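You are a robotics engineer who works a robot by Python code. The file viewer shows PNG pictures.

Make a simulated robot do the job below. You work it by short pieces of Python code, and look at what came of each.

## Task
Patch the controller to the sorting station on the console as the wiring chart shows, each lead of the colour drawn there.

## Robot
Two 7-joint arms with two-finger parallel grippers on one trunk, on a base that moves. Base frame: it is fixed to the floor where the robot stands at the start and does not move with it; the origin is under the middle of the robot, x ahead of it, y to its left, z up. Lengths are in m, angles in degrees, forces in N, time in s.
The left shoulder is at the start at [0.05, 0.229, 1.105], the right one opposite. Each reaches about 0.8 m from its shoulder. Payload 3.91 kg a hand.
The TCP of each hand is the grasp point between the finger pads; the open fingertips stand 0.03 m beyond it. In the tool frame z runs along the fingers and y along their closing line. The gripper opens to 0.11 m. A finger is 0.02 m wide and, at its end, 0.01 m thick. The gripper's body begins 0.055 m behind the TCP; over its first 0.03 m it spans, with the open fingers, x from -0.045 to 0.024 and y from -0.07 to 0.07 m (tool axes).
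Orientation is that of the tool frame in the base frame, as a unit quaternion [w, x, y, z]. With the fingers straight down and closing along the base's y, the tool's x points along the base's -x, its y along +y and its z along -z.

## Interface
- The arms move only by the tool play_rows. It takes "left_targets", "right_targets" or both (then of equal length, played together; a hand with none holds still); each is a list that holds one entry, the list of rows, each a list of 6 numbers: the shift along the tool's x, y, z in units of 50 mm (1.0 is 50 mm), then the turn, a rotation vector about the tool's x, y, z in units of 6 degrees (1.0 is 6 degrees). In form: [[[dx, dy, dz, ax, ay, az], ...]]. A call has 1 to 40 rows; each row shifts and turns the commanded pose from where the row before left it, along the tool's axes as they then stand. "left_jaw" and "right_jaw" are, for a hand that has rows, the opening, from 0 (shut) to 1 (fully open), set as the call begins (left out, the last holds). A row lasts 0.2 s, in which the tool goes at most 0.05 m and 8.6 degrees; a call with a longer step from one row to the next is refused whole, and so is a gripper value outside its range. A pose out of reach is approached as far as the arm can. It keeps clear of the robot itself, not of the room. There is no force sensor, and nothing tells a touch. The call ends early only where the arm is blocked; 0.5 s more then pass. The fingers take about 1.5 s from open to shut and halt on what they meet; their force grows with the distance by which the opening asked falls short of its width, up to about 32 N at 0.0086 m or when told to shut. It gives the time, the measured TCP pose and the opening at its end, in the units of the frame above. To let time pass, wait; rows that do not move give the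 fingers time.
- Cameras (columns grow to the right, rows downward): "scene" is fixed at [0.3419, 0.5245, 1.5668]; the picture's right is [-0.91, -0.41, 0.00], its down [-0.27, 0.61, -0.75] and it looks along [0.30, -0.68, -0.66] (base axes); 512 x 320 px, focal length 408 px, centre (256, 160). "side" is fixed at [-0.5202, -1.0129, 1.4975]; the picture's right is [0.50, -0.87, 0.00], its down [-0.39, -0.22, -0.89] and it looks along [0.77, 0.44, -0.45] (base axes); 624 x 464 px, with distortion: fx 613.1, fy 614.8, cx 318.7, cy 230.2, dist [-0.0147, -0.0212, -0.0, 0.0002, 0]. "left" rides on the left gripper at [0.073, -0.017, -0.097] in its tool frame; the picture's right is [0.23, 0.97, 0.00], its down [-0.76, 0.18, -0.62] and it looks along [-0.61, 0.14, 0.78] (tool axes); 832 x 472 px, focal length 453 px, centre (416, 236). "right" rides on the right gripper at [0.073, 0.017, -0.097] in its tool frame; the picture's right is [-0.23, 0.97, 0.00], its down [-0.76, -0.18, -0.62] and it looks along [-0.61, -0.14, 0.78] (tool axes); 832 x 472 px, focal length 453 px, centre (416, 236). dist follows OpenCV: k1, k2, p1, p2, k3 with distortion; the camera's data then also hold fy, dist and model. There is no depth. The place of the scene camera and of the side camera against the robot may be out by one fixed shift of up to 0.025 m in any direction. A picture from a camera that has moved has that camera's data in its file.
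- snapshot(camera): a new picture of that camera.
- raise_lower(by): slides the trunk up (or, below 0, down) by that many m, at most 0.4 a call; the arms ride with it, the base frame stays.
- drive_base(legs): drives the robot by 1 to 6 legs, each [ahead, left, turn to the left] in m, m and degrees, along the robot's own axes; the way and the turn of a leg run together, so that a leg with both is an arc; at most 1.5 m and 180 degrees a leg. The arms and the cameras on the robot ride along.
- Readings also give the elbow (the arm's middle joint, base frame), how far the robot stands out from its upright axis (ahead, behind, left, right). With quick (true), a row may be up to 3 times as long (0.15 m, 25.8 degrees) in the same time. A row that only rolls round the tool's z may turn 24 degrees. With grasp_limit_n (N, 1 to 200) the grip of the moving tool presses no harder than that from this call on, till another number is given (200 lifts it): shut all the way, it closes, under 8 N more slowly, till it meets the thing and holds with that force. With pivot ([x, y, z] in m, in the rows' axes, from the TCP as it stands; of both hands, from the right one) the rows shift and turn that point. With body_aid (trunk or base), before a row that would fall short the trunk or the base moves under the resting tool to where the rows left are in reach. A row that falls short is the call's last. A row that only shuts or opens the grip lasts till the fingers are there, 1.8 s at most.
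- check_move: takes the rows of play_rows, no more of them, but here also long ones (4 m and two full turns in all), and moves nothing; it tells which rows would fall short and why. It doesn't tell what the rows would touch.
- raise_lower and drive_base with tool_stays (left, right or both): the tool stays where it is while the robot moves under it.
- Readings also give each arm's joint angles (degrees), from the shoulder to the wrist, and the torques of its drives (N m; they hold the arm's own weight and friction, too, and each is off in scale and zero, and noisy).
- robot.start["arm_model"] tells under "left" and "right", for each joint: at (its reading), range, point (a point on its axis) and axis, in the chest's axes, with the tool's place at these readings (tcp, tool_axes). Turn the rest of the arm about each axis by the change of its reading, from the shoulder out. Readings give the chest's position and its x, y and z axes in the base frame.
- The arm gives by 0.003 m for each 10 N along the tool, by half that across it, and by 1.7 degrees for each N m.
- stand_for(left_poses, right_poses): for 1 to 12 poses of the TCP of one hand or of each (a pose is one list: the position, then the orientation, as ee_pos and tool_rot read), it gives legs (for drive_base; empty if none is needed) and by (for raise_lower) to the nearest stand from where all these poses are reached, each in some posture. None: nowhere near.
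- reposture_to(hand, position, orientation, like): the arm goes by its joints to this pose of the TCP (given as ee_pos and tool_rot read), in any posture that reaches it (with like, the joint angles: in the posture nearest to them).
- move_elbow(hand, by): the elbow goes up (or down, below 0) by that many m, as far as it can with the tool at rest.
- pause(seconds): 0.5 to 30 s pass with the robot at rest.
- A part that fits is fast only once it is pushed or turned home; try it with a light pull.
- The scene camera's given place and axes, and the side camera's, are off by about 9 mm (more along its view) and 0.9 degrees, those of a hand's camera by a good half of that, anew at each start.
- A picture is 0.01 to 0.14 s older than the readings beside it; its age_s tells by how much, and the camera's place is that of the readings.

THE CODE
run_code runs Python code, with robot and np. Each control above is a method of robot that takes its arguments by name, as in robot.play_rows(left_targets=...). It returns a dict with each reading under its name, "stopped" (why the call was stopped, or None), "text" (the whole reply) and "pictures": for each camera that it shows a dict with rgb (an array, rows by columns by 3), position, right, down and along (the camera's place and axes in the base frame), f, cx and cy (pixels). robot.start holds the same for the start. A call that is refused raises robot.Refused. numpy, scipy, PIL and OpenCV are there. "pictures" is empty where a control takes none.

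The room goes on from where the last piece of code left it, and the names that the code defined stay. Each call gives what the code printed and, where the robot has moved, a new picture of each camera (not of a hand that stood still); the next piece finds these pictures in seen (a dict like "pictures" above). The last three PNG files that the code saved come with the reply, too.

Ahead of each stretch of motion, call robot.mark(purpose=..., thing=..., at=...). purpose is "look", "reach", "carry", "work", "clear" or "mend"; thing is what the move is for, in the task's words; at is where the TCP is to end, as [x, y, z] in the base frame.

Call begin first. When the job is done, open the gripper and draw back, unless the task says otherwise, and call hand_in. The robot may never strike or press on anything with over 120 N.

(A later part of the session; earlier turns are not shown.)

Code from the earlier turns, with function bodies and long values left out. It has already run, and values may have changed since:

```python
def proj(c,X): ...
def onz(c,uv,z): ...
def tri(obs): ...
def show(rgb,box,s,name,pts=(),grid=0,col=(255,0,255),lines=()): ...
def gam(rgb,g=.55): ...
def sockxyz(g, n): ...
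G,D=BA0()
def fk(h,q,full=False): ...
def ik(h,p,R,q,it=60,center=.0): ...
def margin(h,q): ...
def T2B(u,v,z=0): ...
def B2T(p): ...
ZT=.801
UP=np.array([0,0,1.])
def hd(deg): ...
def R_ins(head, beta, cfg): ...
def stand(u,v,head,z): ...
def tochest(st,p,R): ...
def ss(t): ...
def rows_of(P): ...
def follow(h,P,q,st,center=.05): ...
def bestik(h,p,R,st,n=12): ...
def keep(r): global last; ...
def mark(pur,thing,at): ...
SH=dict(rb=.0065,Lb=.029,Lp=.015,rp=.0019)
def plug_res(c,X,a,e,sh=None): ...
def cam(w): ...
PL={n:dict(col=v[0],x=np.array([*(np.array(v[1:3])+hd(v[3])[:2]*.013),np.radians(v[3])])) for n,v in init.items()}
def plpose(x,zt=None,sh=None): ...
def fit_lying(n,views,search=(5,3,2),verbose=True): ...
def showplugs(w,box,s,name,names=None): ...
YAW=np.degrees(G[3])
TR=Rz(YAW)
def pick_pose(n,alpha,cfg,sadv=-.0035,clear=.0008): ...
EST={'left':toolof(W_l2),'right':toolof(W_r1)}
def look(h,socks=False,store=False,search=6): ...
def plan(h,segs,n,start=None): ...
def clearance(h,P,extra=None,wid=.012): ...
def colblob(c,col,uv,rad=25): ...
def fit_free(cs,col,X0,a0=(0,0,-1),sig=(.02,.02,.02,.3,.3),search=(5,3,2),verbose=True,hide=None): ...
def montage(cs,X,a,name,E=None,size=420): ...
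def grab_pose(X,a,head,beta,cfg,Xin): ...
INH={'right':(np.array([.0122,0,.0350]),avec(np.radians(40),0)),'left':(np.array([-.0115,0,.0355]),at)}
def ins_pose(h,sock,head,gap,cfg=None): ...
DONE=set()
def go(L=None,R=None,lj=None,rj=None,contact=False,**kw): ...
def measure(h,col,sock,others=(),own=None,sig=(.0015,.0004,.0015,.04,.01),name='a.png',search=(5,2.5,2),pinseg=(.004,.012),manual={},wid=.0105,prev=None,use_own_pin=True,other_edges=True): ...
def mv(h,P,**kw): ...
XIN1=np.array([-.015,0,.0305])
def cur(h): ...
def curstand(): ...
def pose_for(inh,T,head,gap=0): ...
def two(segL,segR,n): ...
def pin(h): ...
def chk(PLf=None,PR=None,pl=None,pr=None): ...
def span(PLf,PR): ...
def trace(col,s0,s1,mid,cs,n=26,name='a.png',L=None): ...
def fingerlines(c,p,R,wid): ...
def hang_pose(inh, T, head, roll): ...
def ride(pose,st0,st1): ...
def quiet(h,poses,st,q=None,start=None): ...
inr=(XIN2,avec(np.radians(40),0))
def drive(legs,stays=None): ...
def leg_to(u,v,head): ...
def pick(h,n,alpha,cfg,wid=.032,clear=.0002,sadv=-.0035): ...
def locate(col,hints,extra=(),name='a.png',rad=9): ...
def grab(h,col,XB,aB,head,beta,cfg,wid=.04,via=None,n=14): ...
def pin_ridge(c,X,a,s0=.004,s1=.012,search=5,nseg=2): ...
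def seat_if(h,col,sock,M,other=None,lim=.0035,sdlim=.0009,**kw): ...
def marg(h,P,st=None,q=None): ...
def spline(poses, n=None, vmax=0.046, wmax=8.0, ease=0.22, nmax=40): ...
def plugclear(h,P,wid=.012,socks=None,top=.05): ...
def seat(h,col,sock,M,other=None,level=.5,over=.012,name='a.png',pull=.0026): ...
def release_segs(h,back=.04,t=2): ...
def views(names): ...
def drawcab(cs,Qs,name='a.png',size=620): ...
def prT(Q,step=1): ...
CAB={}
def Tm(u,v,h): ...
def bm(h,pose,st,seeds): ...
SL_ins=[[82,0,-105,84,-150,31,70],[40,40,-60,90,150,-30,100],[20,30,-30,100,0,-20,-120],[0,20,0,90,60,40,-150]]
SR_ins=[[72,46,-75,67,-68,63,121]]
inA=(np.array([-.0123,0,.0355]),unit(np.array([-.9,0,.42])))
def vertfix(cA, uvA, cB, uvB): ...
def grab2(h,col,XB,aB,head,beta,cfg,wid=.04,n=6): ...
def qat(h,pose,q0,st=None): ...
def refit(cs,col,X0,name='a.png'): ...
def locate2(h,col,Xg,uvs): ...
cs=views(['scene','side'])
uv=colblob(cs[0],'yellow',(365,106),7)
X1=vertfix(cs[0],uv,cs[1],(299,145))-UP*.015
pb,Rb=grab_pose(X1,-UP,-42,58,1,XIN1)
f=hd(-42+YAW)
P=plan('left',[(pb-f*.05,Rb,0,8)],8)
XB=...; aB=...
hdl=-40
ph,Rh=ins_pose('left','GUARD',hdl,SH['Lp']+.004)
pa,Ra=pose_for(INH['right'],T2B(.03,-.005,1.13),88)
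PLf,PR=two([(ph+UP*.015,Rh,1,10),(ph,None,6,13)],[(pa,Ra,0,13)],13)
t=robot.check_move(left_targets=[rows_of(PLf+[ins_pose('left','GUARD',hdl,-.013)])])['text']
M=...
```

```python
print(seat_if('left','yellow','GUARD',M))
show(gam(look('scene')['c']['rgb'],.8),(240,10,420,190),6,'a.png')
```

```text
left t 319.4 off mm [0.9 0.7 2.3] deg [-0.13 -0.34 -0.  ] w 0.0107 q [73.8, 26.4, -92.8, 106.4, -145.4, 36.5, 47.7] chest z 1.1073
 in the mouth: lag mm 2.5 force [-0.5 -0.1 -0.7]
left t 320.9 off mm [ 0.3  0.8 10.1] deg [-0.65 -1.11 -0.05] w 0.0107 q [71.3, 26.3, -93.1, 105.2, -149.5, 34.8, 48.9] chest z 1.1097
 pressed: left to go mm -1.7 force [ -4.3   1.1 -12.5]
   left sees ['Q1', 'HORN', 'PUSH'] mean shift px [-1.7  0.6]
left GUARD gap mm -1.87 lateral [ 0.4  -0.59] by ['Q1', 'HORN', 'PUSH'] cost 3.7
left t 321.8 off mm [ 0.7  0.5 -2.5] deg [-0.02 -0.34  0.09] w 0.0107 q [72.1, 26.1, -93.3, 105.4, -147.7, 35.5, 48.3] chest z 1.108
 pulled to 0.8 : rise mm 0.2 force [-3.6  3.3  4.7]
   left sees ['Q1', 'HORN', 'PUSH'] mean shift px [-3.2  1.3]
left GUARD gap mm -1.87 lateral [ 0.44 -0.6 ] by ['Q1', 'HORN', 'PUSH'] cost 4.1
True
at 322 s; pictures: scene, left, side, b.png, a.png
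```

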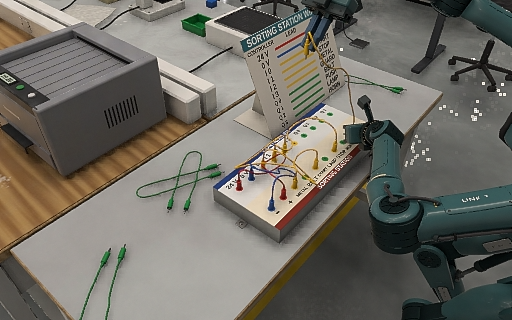

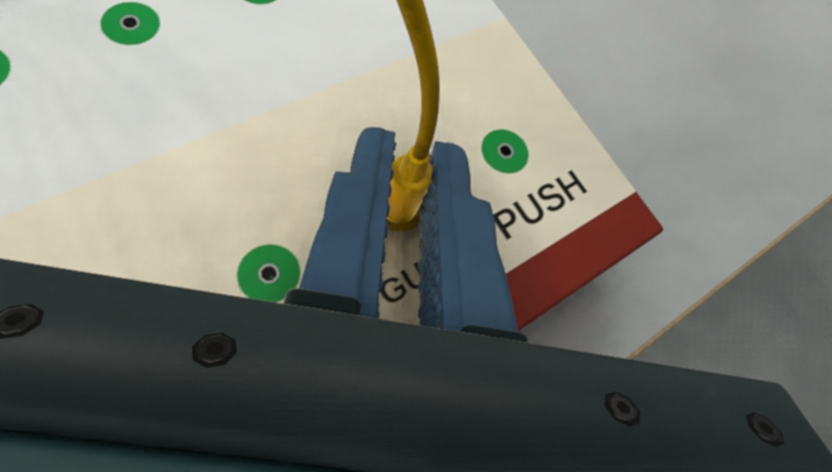

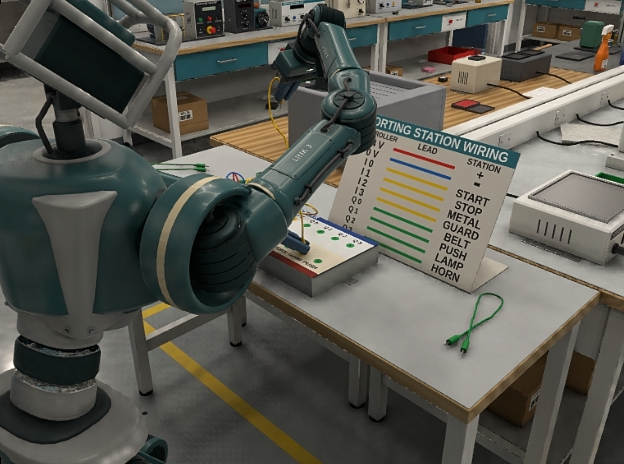

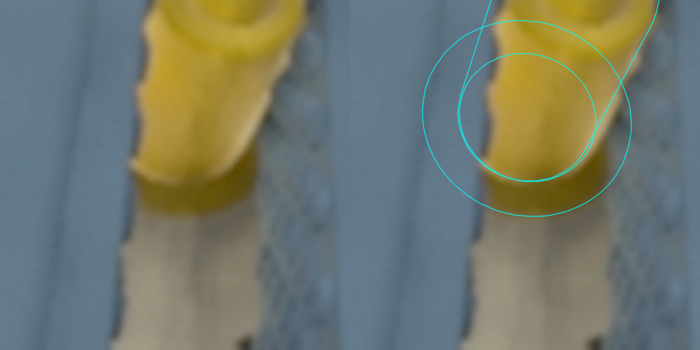

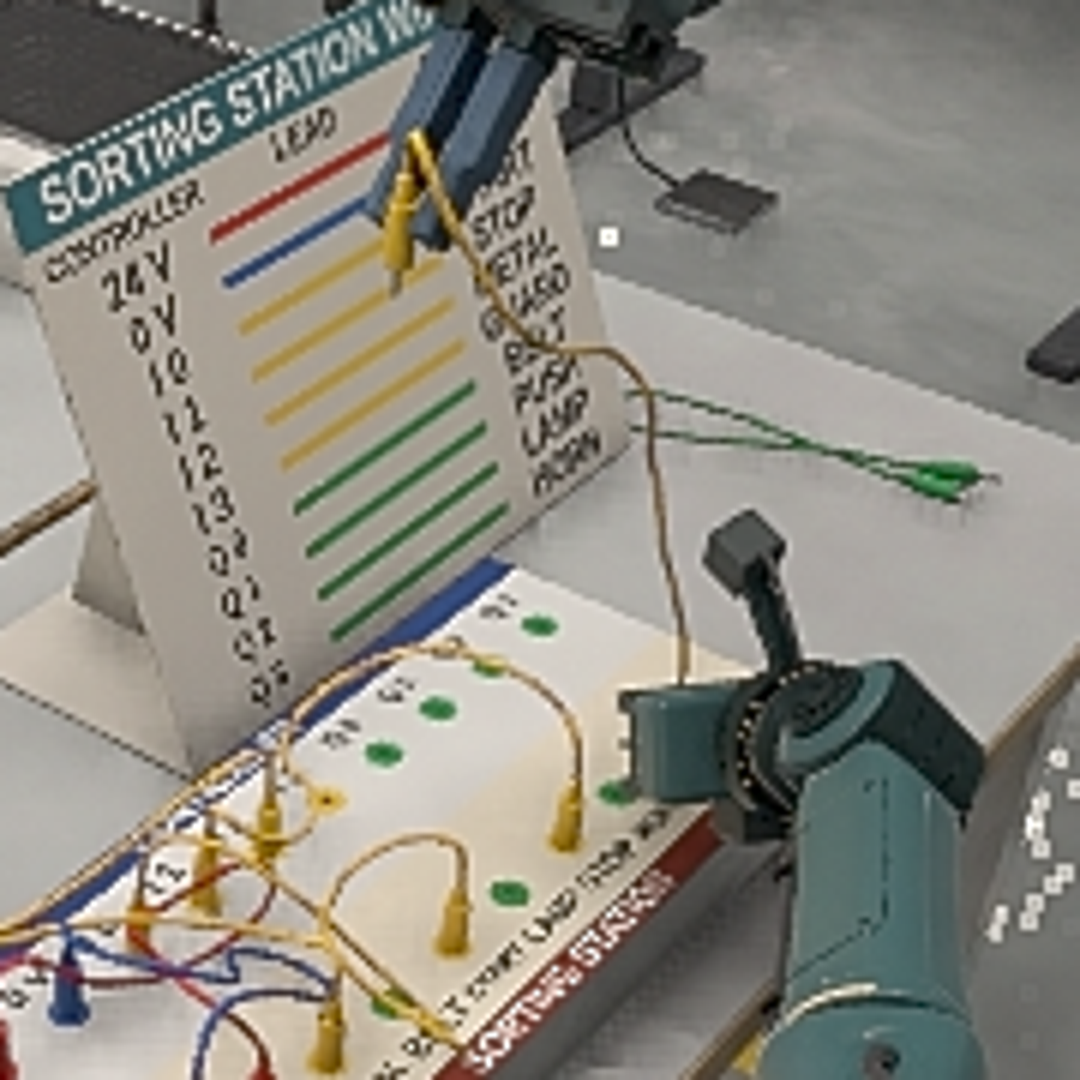

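```python
pv,Rv=T2B(-.15,.02,.965),R_ins(-22,66,1); inh=INH['right']
pa,Ra=pose_for(inh,T2B(.075,.035,.995),86)
PLf,PR=two(release_segs('left',.045)+[(T2B(-.16,-.08,.96),None,4,11),(pv,Rv,8,17)],[(pa,Ra,6,17)],17)
ok=chk(PLf,PR,None,pin('right')); print(plugclear('left',PLf[3:],wid=.024,top=.06,socks=DONE-{'GUARD'}),marg('left',PLf))
print([round(float(np.linalg.norm(p+R@(inh[0]-inh[1]*.05)-sockxyz(G,'GUARD')-UP*.05)),2) for p,R in PR[::2]])
if ok:
    mark('carry','yellow plug to I3',pa); r=go(L=PLf,R=PR,lj=.024)
    show(gam(look('scene')['c']['rgb'],.8),(230,50,400,210),6,'a.png')
```

```text
left 17 rows {('finger', 'console'): (3.3, 1)}
right 17 rows {}
hands apart 0.129
every row is in reach
{'STOP': 14.7} (0.0, [18, 19, 22, 13, 8, 7], [42, 59, -53, 137, -151, 48, 44])
[0.33, 0.33, 0.33, 0.33, 0.32, 0.31, 0.29, 0.28, 0.27]
left t 325.7 off mm [-0.1  0.5  0.8] deg [-0.04  0.18 -0.13] w 0.0236 q [68.5, 64.0, -82.8, 137.1, -159.2, 41.1, 62.3] chest z 1.11
right t 325.7 off mm [-0.8  0.1  0.7] deg [0.16 0.   0.15] w 0.0102 q [95.1, 1.9, -84.8, 36.7, -66.8, 65.7, 139.9] chest z 1.11
at 326 s; pictures: scene, right, left, side, a.png
```

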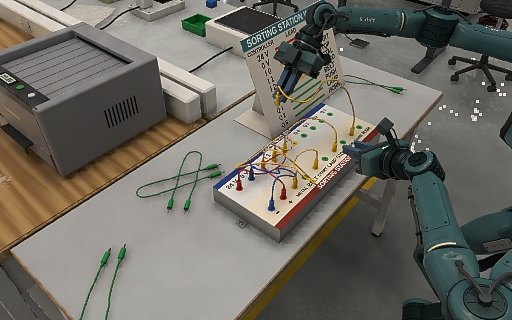

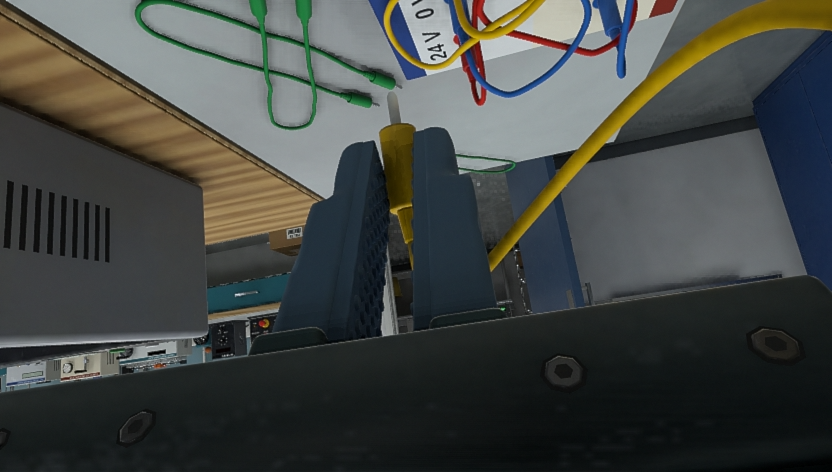

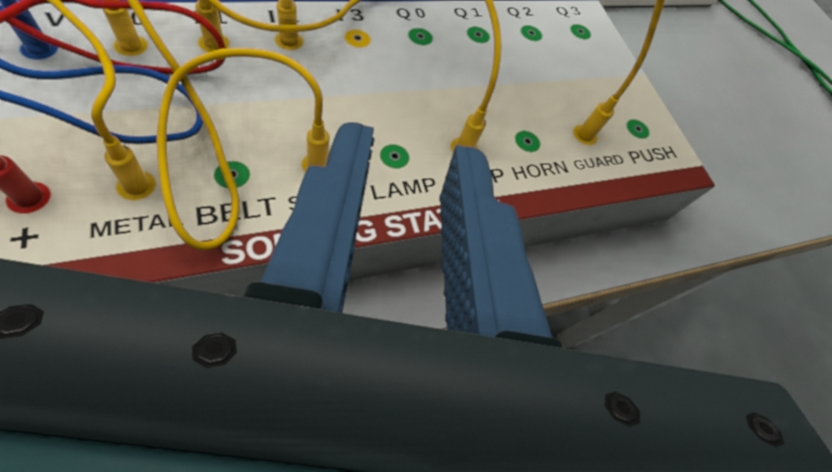

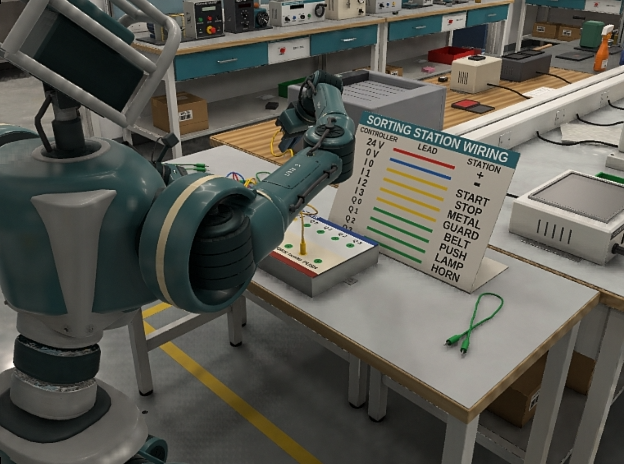

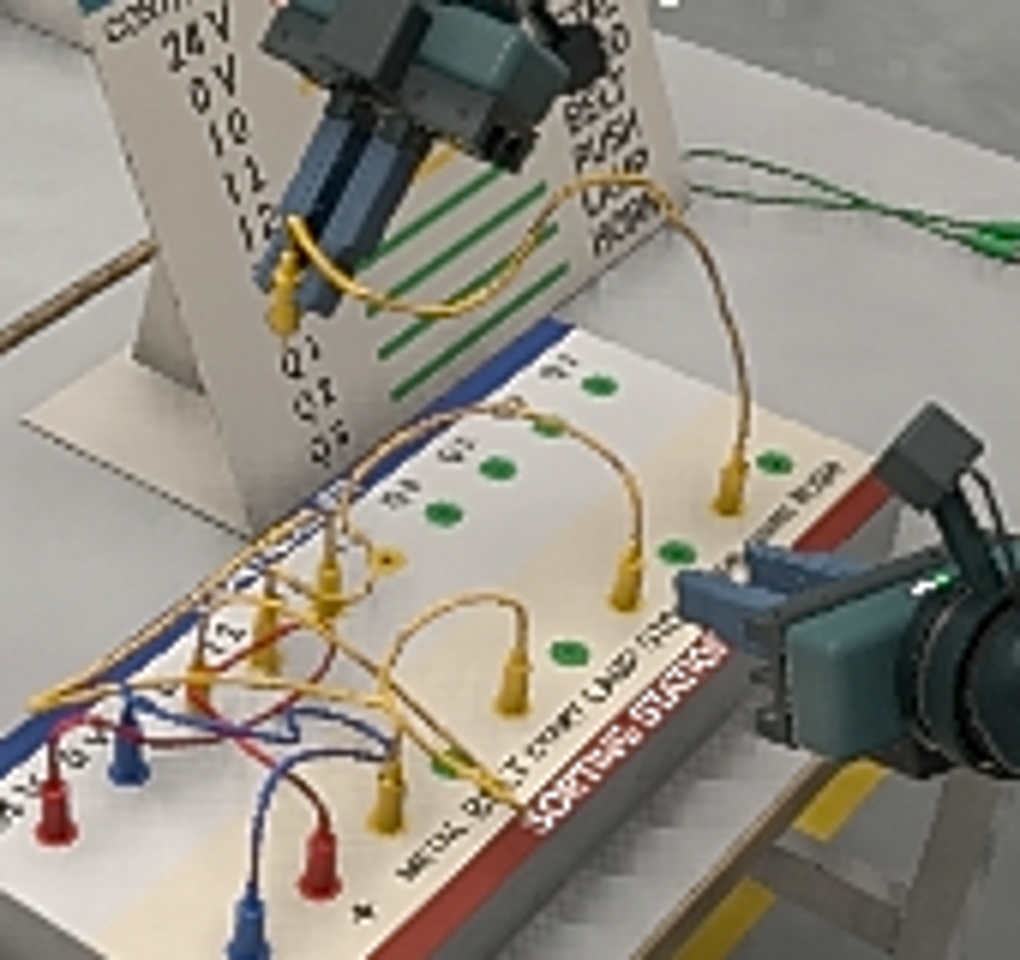

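```python
cs=views(['scene','left','side'])
CAB['y1']=trace('yellow','I1','STOP',[Tm(30,50,45),Tm(27,20,30),Tm(55,-5,22),Tm(95,-25,20),Tm(95,-45,40),Tm(50,-60,70),Tm(-10,-70,80),Tm(-45,-70,60)],cs,L=.375)
CAB['y0']=trace('yellow','I0','START',[Tm(38,102,61),Tm(0,90,66),Tm(-30,75,36),Tm(-60,68,8),Tm(-88,80,8),Tm(-75,97,30),Tm(-40,97,45),Tm(-20,70,60),Tm(-38,30,61)],cs[:2],L=.375)
prT(CAB['y1']); prT(CAB['y0']); drawcab(cs[:2],[CAB['y1'],CAB['y0']],size=700)
```

```text
left sees ['I3', 'Q0', 'Q1', 'Q2', 'Q3', 'BELT', 'LAMP', 'HORN', 'PUSH'] mean shift px [-1.2 -0.6]
yellow length 0.374
yellow length 0.375
[(50, 69, 37), (36, 70, 41), (23, 63, 45), (16, 50, 46), (16, 35, 44), (21, 22, 38), (28, 11, 30), (37, 2, 23), (48, -7, 17), (61, -15, 13), (73, -22, 9), (84, -31, 4), (90, -45, 7), (92, -57, 14), (85, -66, 24), (76, -74, 32), (66, -84, 37), (56, -95, 42), (44, -103, 45), (30, -102, 48), (16, -96, 49), (1, -94, 47), (-13, -90, 45), (-27, -84, 45), (-40, -76, 45), (-50, -69, 37)]
[(50, 115, 37), (42, 110, 49), (31, 103, 57), (18, 97, 61), (4, 93, 60), (-9, 89, 53), (-20, 83, 43), (-29, 78, 33), (-39, 74, 22), (-49, 71, 12), (-62, 69, 4), (-76, 71, 0), (-89, 78, 3), (-95, 87, 13), (-94, 93, 27), (-90, 93, 42), (-86, 91, 56), (-81, 88, 70), (-75, 82, 83), (-69, 72, 92), (-64, 58, 94), (-61, 45, 89), (-57, 34, 79), (-54, 27, 66), (-51, 24, 52), (-50, 23, 37)]
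at 326 s; pictures: a.png
```

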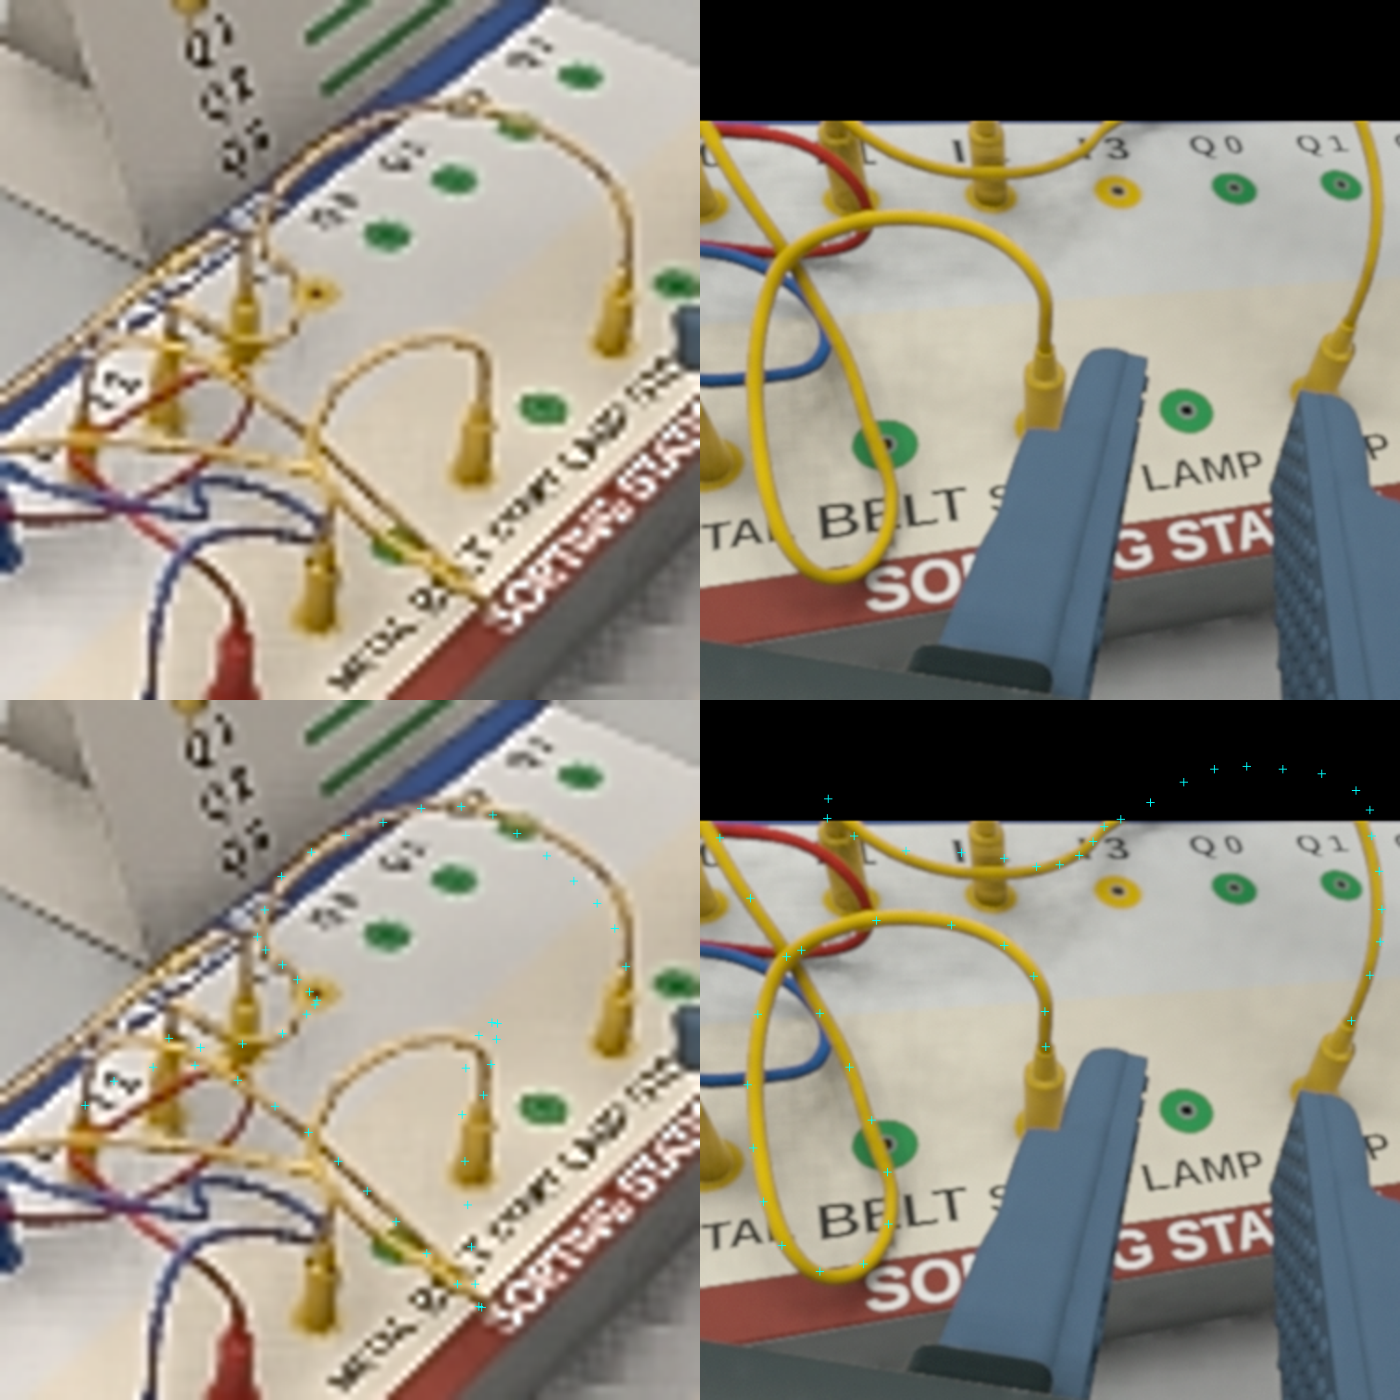

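```python
ph,Rh=ins_pose('right','I3',85,SH['Lp']+.004)
P=spline([EST['right'],pose_for(inh,T2B(.065,-.022,.945),85),pose_for(inh,T2B(.049,-.030,.888),85),(ph,Rh)],n=14)
t=robot.check_move(right_targets=[rows_of(P+[ins_pose('right','I3',85,-.013)])])['text']; print(t,plugclear('right',P,top=.06))
if chk(None,P,None,pin('right')) and t=='every row is in reach':
    mark('carry','yellow plug to I3',ph); r=mv('right',P)
    M=measure('right','yellow','I3',['left'],sig=(.0006,.0003,.0007,.012,.01),other_edges=False)
    show(gam(look('scene')['c']['rgb'],.8),(230,60,400,210),6,'b.png')
```

```text
every row is in reach {'STOP': 32.7}
right 14 rows {('pin', 'console'): (4.0, 14)}
hands apart 0.11
every row is in reach
right t 328.8 off mm [ 0.8 -0.6 -0.9] deg [ 0.01 -0.13  0.14] w 0.0102 q [83.7, 18.9, -90.4, 63.5, -73.6, 50.2, 146.2] chest z 1.11
   right sees ['I3', 'BELT'] mean shift px [ 1.  -0.3]
   left sees ['I3', 'Q0', 'Q1', 'Q2', 'Q3', 'BELT', 'LAMP', 'HORN', 'PUSH'] mean shift px [-1.4 -0.8]
right I3 tip-socket (u,v,z) mm [ 0.83 -1.74  4.57] sd [0.11 0.16 0.17] tilt(T) deg [ 0.7 -0.2]
   in hand [ 6.09 -0.06 40.59] [39.7 -0.5] tool off [-0.  -1.2  0.6] edges [31, 0] pins [[(158, 0.95, 0.09), (110, 0.97, 0.09)], [(43, 1.08, -0.03), (91, 1.0, 0.08)]]
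at 329 s; pictures: scene, right, side, a.png, b.png
```

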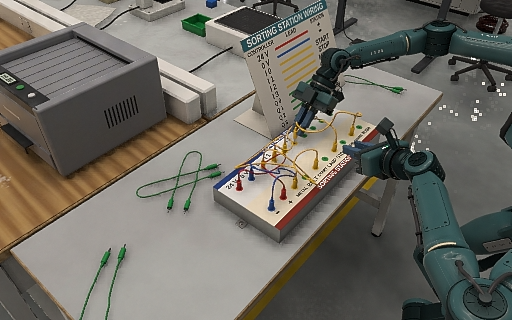

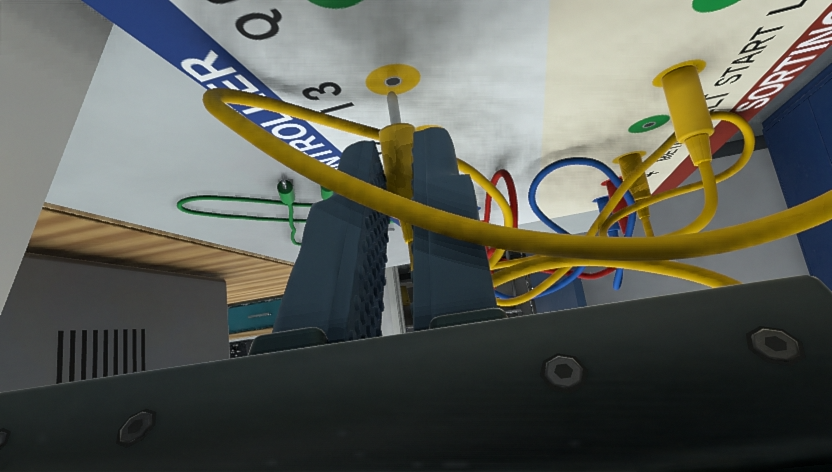

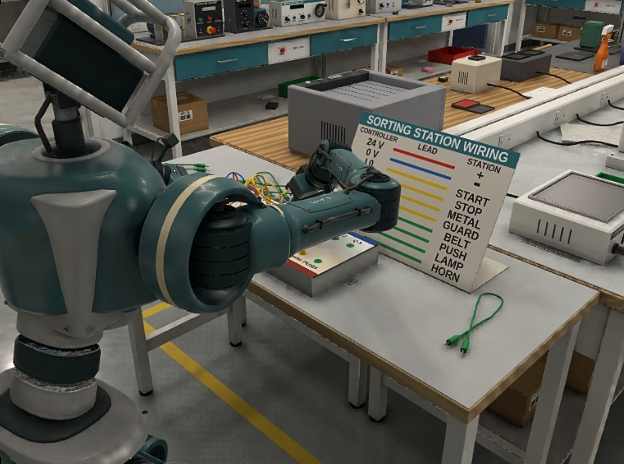

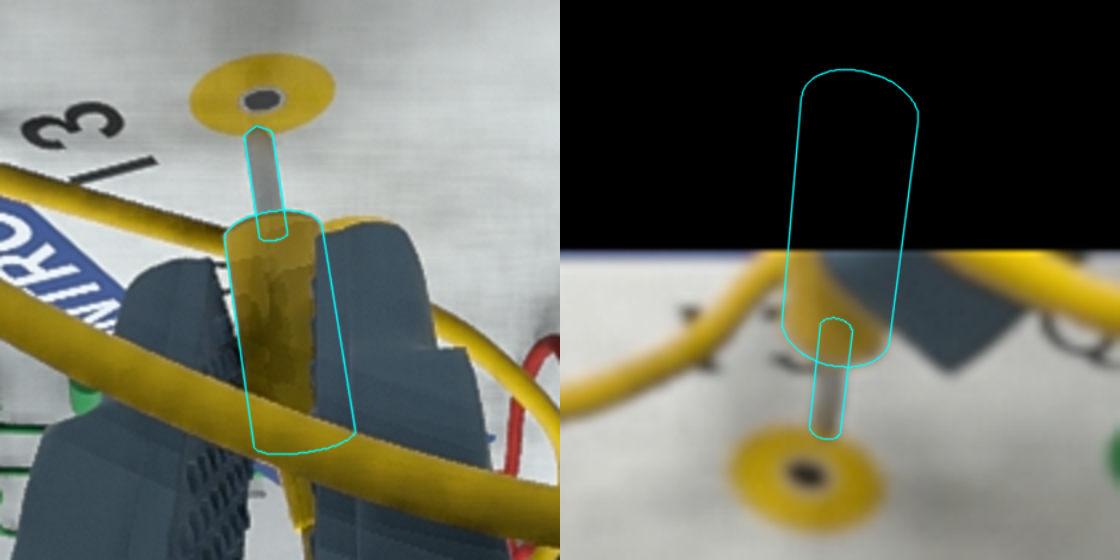

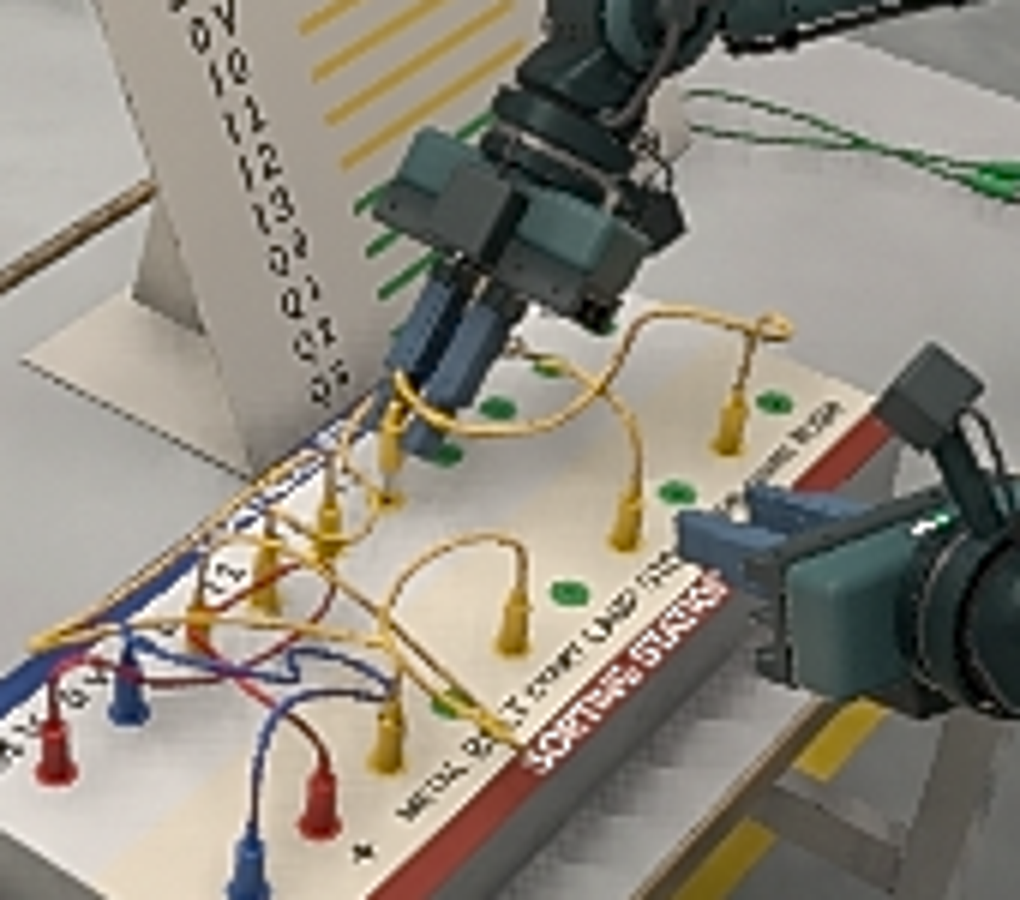

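```python
print(seat_if('right','yellow','I3',M,'left'))
```

```text
right t 330.2 off mm [0.5 0.6 1.8] deg [-0.11 -0.44  0.04] w 0.0102 q [82.9, 18.6, -90.7, 63.3, -73.9, 49.4, 146.1] chest z 1.1101
 in the mouth: lag mm 3.1 force [-3.  -1.3 -1.2]
right t 331.5 off mm [ 0.4  0.2 11.1] deg [ 0.55 -0.56  0.05] w 0.0102 q [81.3, 18.3, -90.4, 62.1, -73.6, 48.3, 144.4] chest z 1.111
 pressed: left to go mm 0.4 force [  0.5   0.9 -16.8]
   right sees ['Q0', 'BELT', 'LAMP'] mean shift px [-2.6 -2.2]
right I3 gap mm -0.17 lateral [0.38 0.59] by ['Q0', 'BELT', 'LAMP'] cost 4.0
right t 332.4 off mm [-0.6  1.3 -1.8] deg [-0.31  0.04  0.03] w 0.0102 q [82.0, 18.1, -90.8, 62.2, -73.9, 49.2, 145.3] chest z 1.1109
 pulled to 2.0 : rise mm 1.1 force [-1.6 -1.3  4. ]
   right sees ['Q0', 'BELT', 'LAMP'] mean shift px [-1.4  3.2]
right I3 gap mm -0.13 lateral [0.45 0.61] by ['Q0', 'BELT', 'LAMP'] cost 4.5
   left sees ['Q0', 'Q1', 'Q2', 'Q3', 'BELT', 'LAMP', 'HORN', 'PUSH'] mean shift px [-1.  -0.7]
True
at 332 s; pictures: scene, right, side, b.png
```

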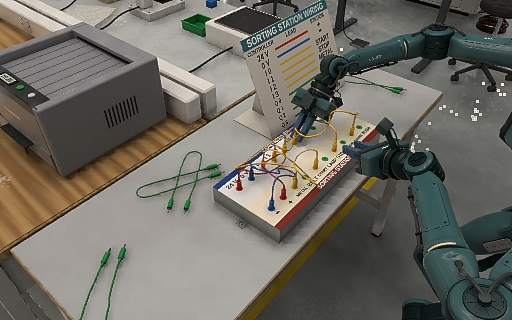

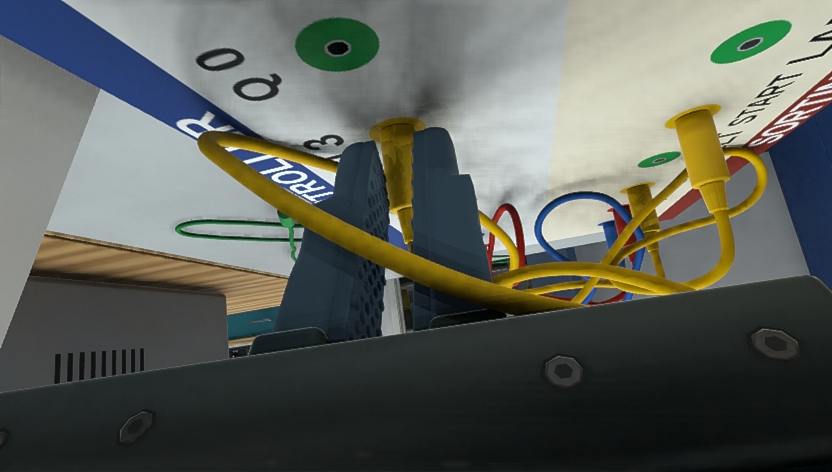

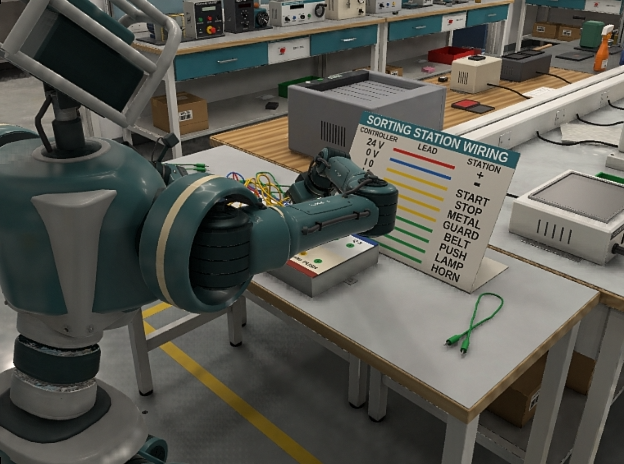

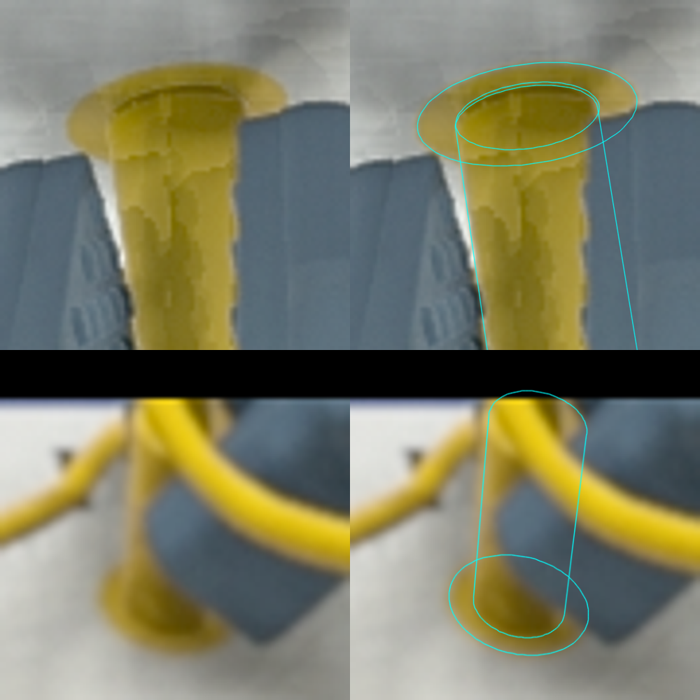

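```python
wsc=look('scene'); c=cam(wsc)
def guess(n,face,back,c=c):
    A=onz(c,face,ZT+.006); B=onz(c,back,ZT+.006); PL[n]['x']=np.array([A[0],A[1],np.arctan2(*(A-B)[[1,0]])])
guess('GL1a',(108.2,252.5),(103,263.5)); guess('GL1b',(123.7,248.5),(120.7,259))
guess('GL3a',(219,173.7),(210,175.7)); guess('GL3b',(216.5,165.5),(207.5,168))
for n in('GL1a','GL1b','GL2a','GL2b','GL3a','GL3b'): fit_lying(n,[wsc]); print('   ',B2T(plpose(PL[n]['x'])[0]).round(3),round(np.degrees(PL[n]['x'][2])-YAW))
showplugs(wsc,(60,140,240,320),7,'a.png',['GL1a','GL1b','GL2a','GL2b','GL3a','GL3b'])
for u in(-.68,-.64,-.6):
  for v in(-.08,0,.08):
    for hh in(-5,5,15):
        st=stand(u,v,hh,1.108); b=bm('left',pose_for(inA,'BELT',-12,-.012),st,SL_ins[:1]); c_=bm('right',pose_for(inr,'Q0',85,-.012),st,SR_ins)
        if min(b[0],c_[0])>5: print(u,v,hh,[(round(x[0]),np.degrees(x[1]).round().astype(int).tolist()) for x in(b,c_)])
```

```text
GL1a [0.8437 0.1688] -73.6 moved [-0.6  1.1] [(23, 0.11)]
    [0.168 0.513 0.806] -58
GL1b [0.819  0.1456] -68.8 moved [-0.8  0.9] [(23, 0.12)]
    [0.15  0.484 0.806] -53
GL2a [ 0.7553 -0.0147] 107.7 moved [0.7 0.9] [(20, 0.12)]
    [0.132 0.313 0.806] 123
GL2b [0.7937 0.    ] 111.7 moved [1.2 1.4] [(18, 0.12)]
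    [0.165 0.337 0.806] 127
GL3a [ 0.7395 -0.1638] -124.5 moved [-1.6 -3.7] [(19, 0.23)]
    [0.157 0.165 0.806] -109
GL3b [ 0.7624 -0.1854] -130.0 moved [-0.4  0.8] [(18, 0.1)]
    [0.185 0.15  0.806] -114
at 332 s; pictures: a.png
```

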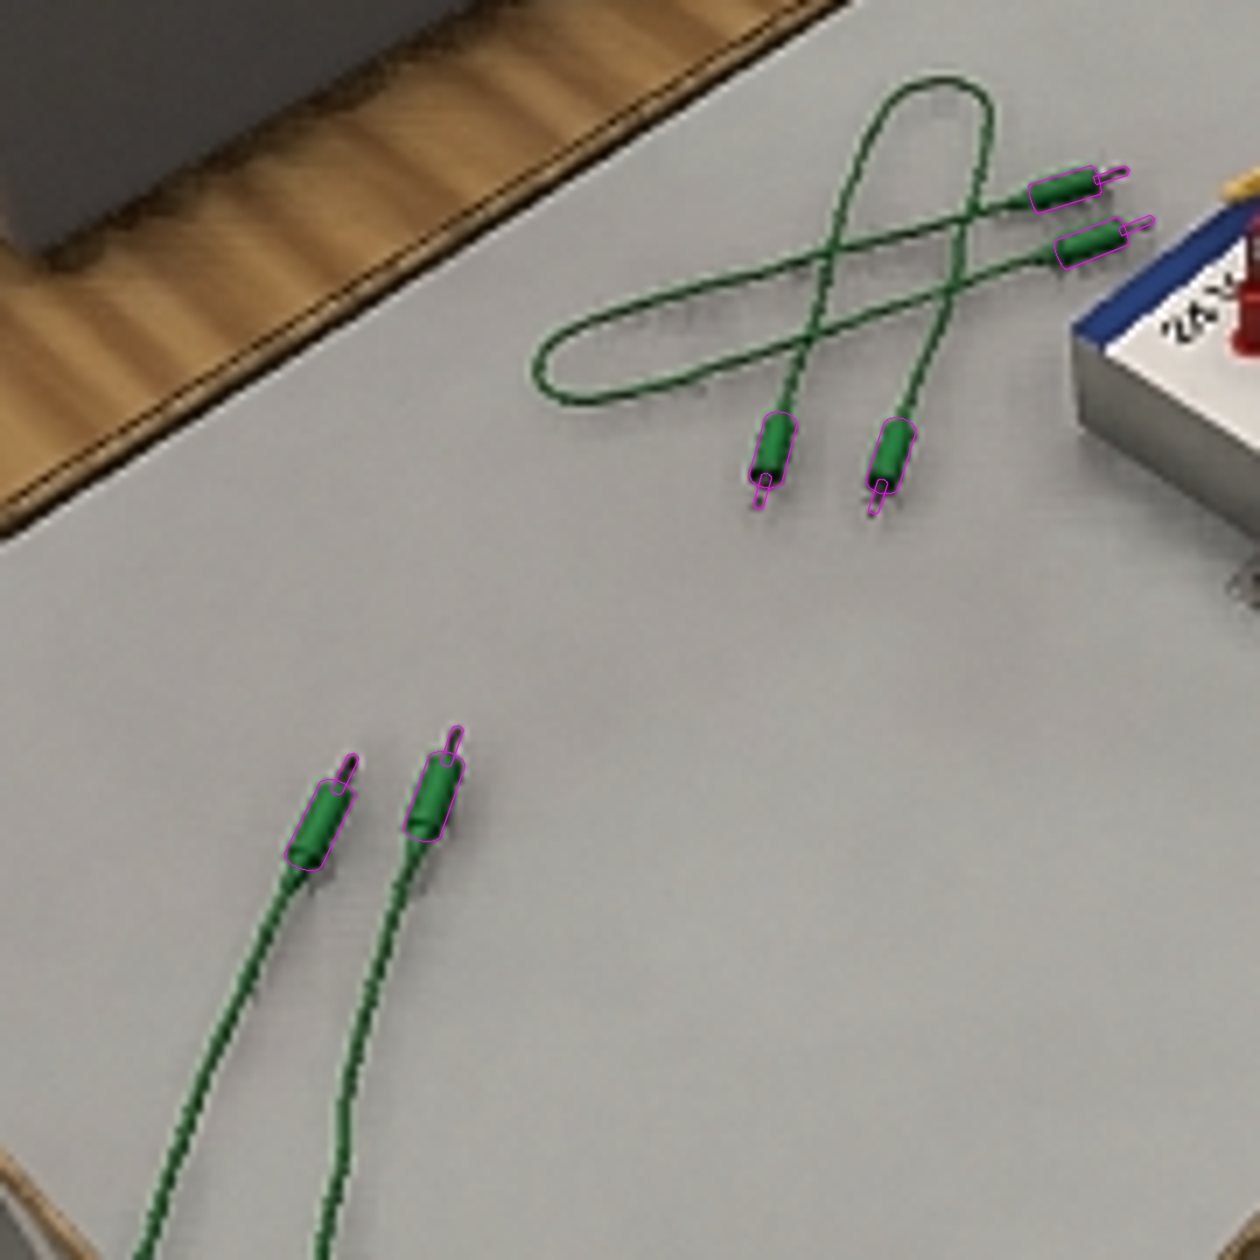

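```python
for s_ in[(-.64,-.02,10),(-.62,.06,15),(-.6,.12,15),(-.66,0,0)]:
    st=stand(*s_,1.108); print(s_,'right',round(bm('right',pose_for(inr,'Q0',85,-.012),st,SR_ins)[0]))
    for hh in(-10,-25): print('   ',hh,bestik('left',*pose_for(inA,'BELT',hh,-.012),st,10)[:3])
for s_ in[(-.52,.1,0),(-.5,.15,5),(-.55,.12,-10)]:
    print(s_,bestik('left',*pick_pose('GL1b',27,1),stand(*s_,1.108),10)[:3])
print(last['left_joint angles'])
```

```text
(-0.64, -0.02, 10) right 30
    -10 [(46, [59, 23, -82, 98, 1, -56, -107], np.float64(0.96))]
    -25 [(48, [72, 30, -97, 96, 7, -35, -103], np.float64(1.02)), (8, [18, -15, -10, 96, 16, -57, 152], np.float64(0.83))]
(-0.62, 0.06, 15) right 45
    -10 [(29, [58, 6, -84, 90, -2, -61, -107], np.float64(0.95))]
    -25 [(36, [62, 13, -87, 91, 8, -43, -116], np.float64(0.97)), (1, [15, -22, -23, 91, 5, -52, 160], np.float64(0.84))]
(-0.6, 0.12, 15) right 43
    -10 [(20, [66, -3, -95, 86, 1, -67, -95], np.float64(0.98))]
    -25 []
(-0.66, 0, 0) right -50
    -10 [(43, [46, 28, -65, 101, -2, -60, -115], np.float64(0.92)), (0, [13, -23, -4, 101, -11, -51, 167], np.float64(0.84))]
    -25 [(43, [63, 39, -85, 101, 7, -40, -109], np.float64(0.99)), (8, [16, -15, -1, 101, 13, -58, 152], np.float64(0.83)), (0, [23, 13, -27, 101, -164, 50, 8], np.float64(0.84))]
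(-0.52, 0.1, 0) []
(-0.5, 0.15, 5) [(32, [72, 29, -64, 34, -89, 72, 119], np.float64(1.03)), (30, [62, 18, -11, 34, 43, -85, -66], np.float64(0.99)), (21, [84, -2, 107, 34, 107, 77, 84], np.float64(1.07))]
(-0.55, 0.12, -10) [(25, [66, 42, -38, 27, 77, -78, -69], np.float64(1.02)), (25, [81, 20, 104, 27, 112, 80, 84], np.float64(1.06)), (24, [69, 44, -53, 26, -91, 75, 111], np.float64(1.03))]
[68.6, 64.0, -82.9, 137.1, -159.1, 41.1, 62.2]
at 332 s; pictures: none, as the robot has not moved
```

```python
SL1=(-.495,.14,3); SM=(-.62,.04,14); zt=curstand()[0][2]; st1=stand(*SL1,zt); stM=stand(*SM,zt)
pg,Rg=pick_pose('GL1b',28,1,clear=-.0005,sadv=-.003); pre=pg-Rg[:,2]*.07; print(bestik('left',pg,Rg,st1,10)[:3])
wr_=ride(pose_for(inr,T2B(-.04,-.19,1.01),75),stM,curstand()); print('right now',B2T(wr_[0]),'at L1',B2T(ride(wr_,curstand(),st1)[0]))
pr_,Rr_=EST['right']; wl_=(T2B(-.13,.06,1.06),EST['left'][1])
PLf,PR=two([(wl_[0],None,4,16)],[(pr_-UP*.002,None,0,1),(pr_-Rr_[:,2]*.11,None,2,9),(T2B(.055,-.2,1.04),None,6,13),(wr_[0],wr_[1],9,20)],20)
ok=chk(PLf,PR); print(marg('right',PR),marg('left',PLf))
cur_=np.array([-.545,-.203,14.8]); sts=[stand(*(cur_*(1-k)+np.array(SL1)*k),zt) for k in np.linspace(0,1,8)]
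print(clearance('right',[ride(PR[-1],curstand(),s) for s in sts]),clearance('left',[ride(PLf[-1],curstand(),s) for s in sts]),leg_to(*SL1))
qa=follow('left',PLf,cur('left'),curstand())[0][-1]; tgt=(pre+UP*.08,Rg); qb,e=ik('left',*tochest(st1,*tgt),np.radians([72,35,-45,45,70,-80,-67]),center=.05); print(np.degrees(qb).round(),e)
J=[(lambda pR:(st1[0]+st1[1]@pR[0],st1[1]@pR[1]))(fk('left',qa+(qb-qa)*k)) for k in np.linspace(0,1,11)]
print([B2T(p).round(2).tolist() for p,R in J],clearance('left',J))
```

```text
[(38, [77, 37, -86, 40, -69, 64, 119], np.float64(1.05)), (38, [63, 32, -42, 40, 75, -77, -60], np.float64(1.0)), (23, [65, 3, 50, 40, -15, -92, -86], np.float64(0.99))]
right now [ 0.034  -0.4349  1.0432] at L1 [ 0.0247 -0.2083  1.0434]
left 20 rows {}
right 20 rows {('finger', 'console'): (5.6, 1)}
hands apart 0.11
every row is in reach
(0.0, [27, 27, 24, 25, 29, 34, 40], [97, 75, -84, 86, -59, 76, 130]) (0.0, [5, 7, 7, 8, 10, 11, 12], [61, 63, -51, 132, -125, 49, 35])
{} {} [0.1047, 0.3299, -11.75]
[ 76.  41. -48.  51.  83. -90. -52.] 7.764979233902329e-08
[[-0.03, 0.31, 1.06], [-0.02, 0.29, 1.09], [0.01, 0.29, 1.15], [0.05, 0.33, 1.21], [0.1, 0.39, 1.24], [0.15, 0.48, 1.24], [0.18, 0.56, 1.19], [0.19, 0.61, 1.12], [0.18, 0.61, 1.05], [0.15, 0.58, 0.99], [0.12, 0.53, 0.97]] {}
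at 332 s; pictures: scene, side
```

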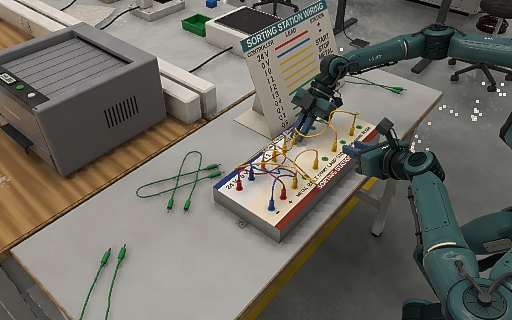

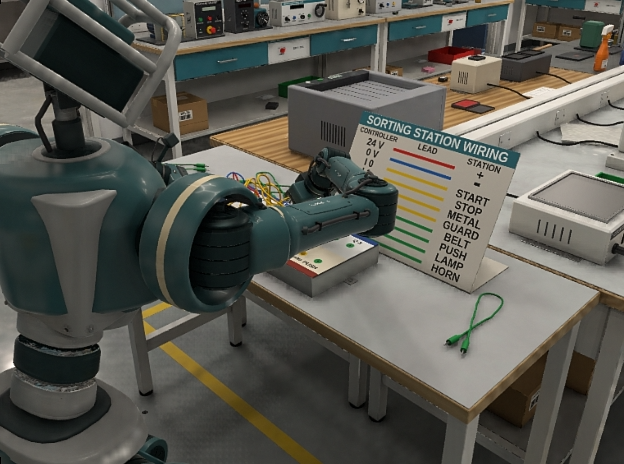

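```python
wr_=pose_for(inr,T2B(.02,-.185,1.0),75); wl_=(T2B(-.145,.04,1.035),EST['left'][1])
PLf,PR=two([(wl_[0],None,4,13)],[(pr_-UP*.002,None,0,1),(pr_-Rr_[:,2]*.11,None,2,9),(wr_[0],wr_[1],6,14)],14)
ok=chk(PLf,PR); q=follow('right',PR,cur('right'),curstand(),center=.06)[0][-1]; ms=[]
for s in sts+[stand(*(np.array(SL1)*(1-k)+np.array(SM)*k),zt) for k in np.linspace(0,1,5)]:
    q,e=ik('right',*tochest(s,*wr_),q,it=15,center=.06); ms.append(round(margin('right',q)) if e<.002 else -1)
print(ms)
if ok and min(ms)>8:
    mark('clear','yellow plug in I3',wr_[0]); r=go(L=PLf,R=PR,rj=.021)
    show(gam(look('scene')['c']['rgb'],.8),(215,80,395,230),7,'a.png')
```

```text
left 14 rows {}
right 14 rows {('finger', 'console'): (5.6, 1)}
hands apart 0.11
every row is in reach
[8, 13, 19, 25, 32, 39, 40, 35, 35, 36, 37, 38, 38]
at 332 s; pictures: scene, side
```

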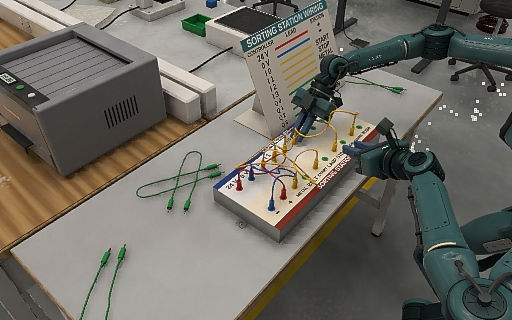

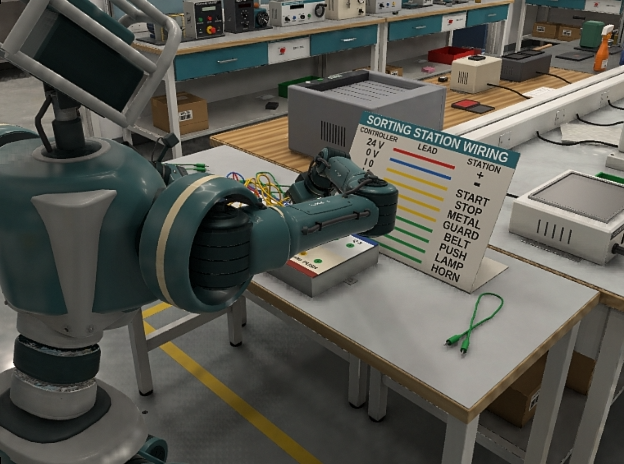

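```python
wr_=pose_for(inr,T2B(.03,-.18,1.0),80)
PLf,PR=two([(wl_[0],None,4,13)],[(pr_-UP*.002,None,0,1),(pr_-Rr_[:,2]*.11,None,2,9),(wr_[0],wr_[1],6,14)],14)
if chk(PLf,PR):
    mark('clear','yellow plug in I3',wr_[0]); r=go(L=PLf,R=PR,rj=.021)
    show(gam(look('scene')['c']['rgb'],.8),(215,80,395,230),7,'a.png')
    csR=views(['scene','left','right','side'])
```

```text
left 14 rows {}
right 14 rows {('finger', 'console'): (5.6, 1)}
hands apart 0.11
every row is in reach
left t 335.6 off mm [-0.9 -0.5 -0.2] deg [-0.06  0.03 -0.07] w 0.0236 q [82.3, 67.7, -80.9, 137.0, -137.4, 41.5, 53.0] chest z 1.1107
right t 335.6 off mm [-0.5 -1.   1.6] deg [0.04 0.07 0.12] w 0.0212 q [95.9, 46.4, -86.1, 89.4, -70.1, 61.1, 155.3] chest z 1.1107
   left sees ['Q0', 'Q2', 'Q3', 'LAMP', 'HORN', 'PUSH'] mean shift px [-1.5 -1.4]
   right sees [] mean shift px
at 336 s; pictures: scene, right, left, side, a.png
```

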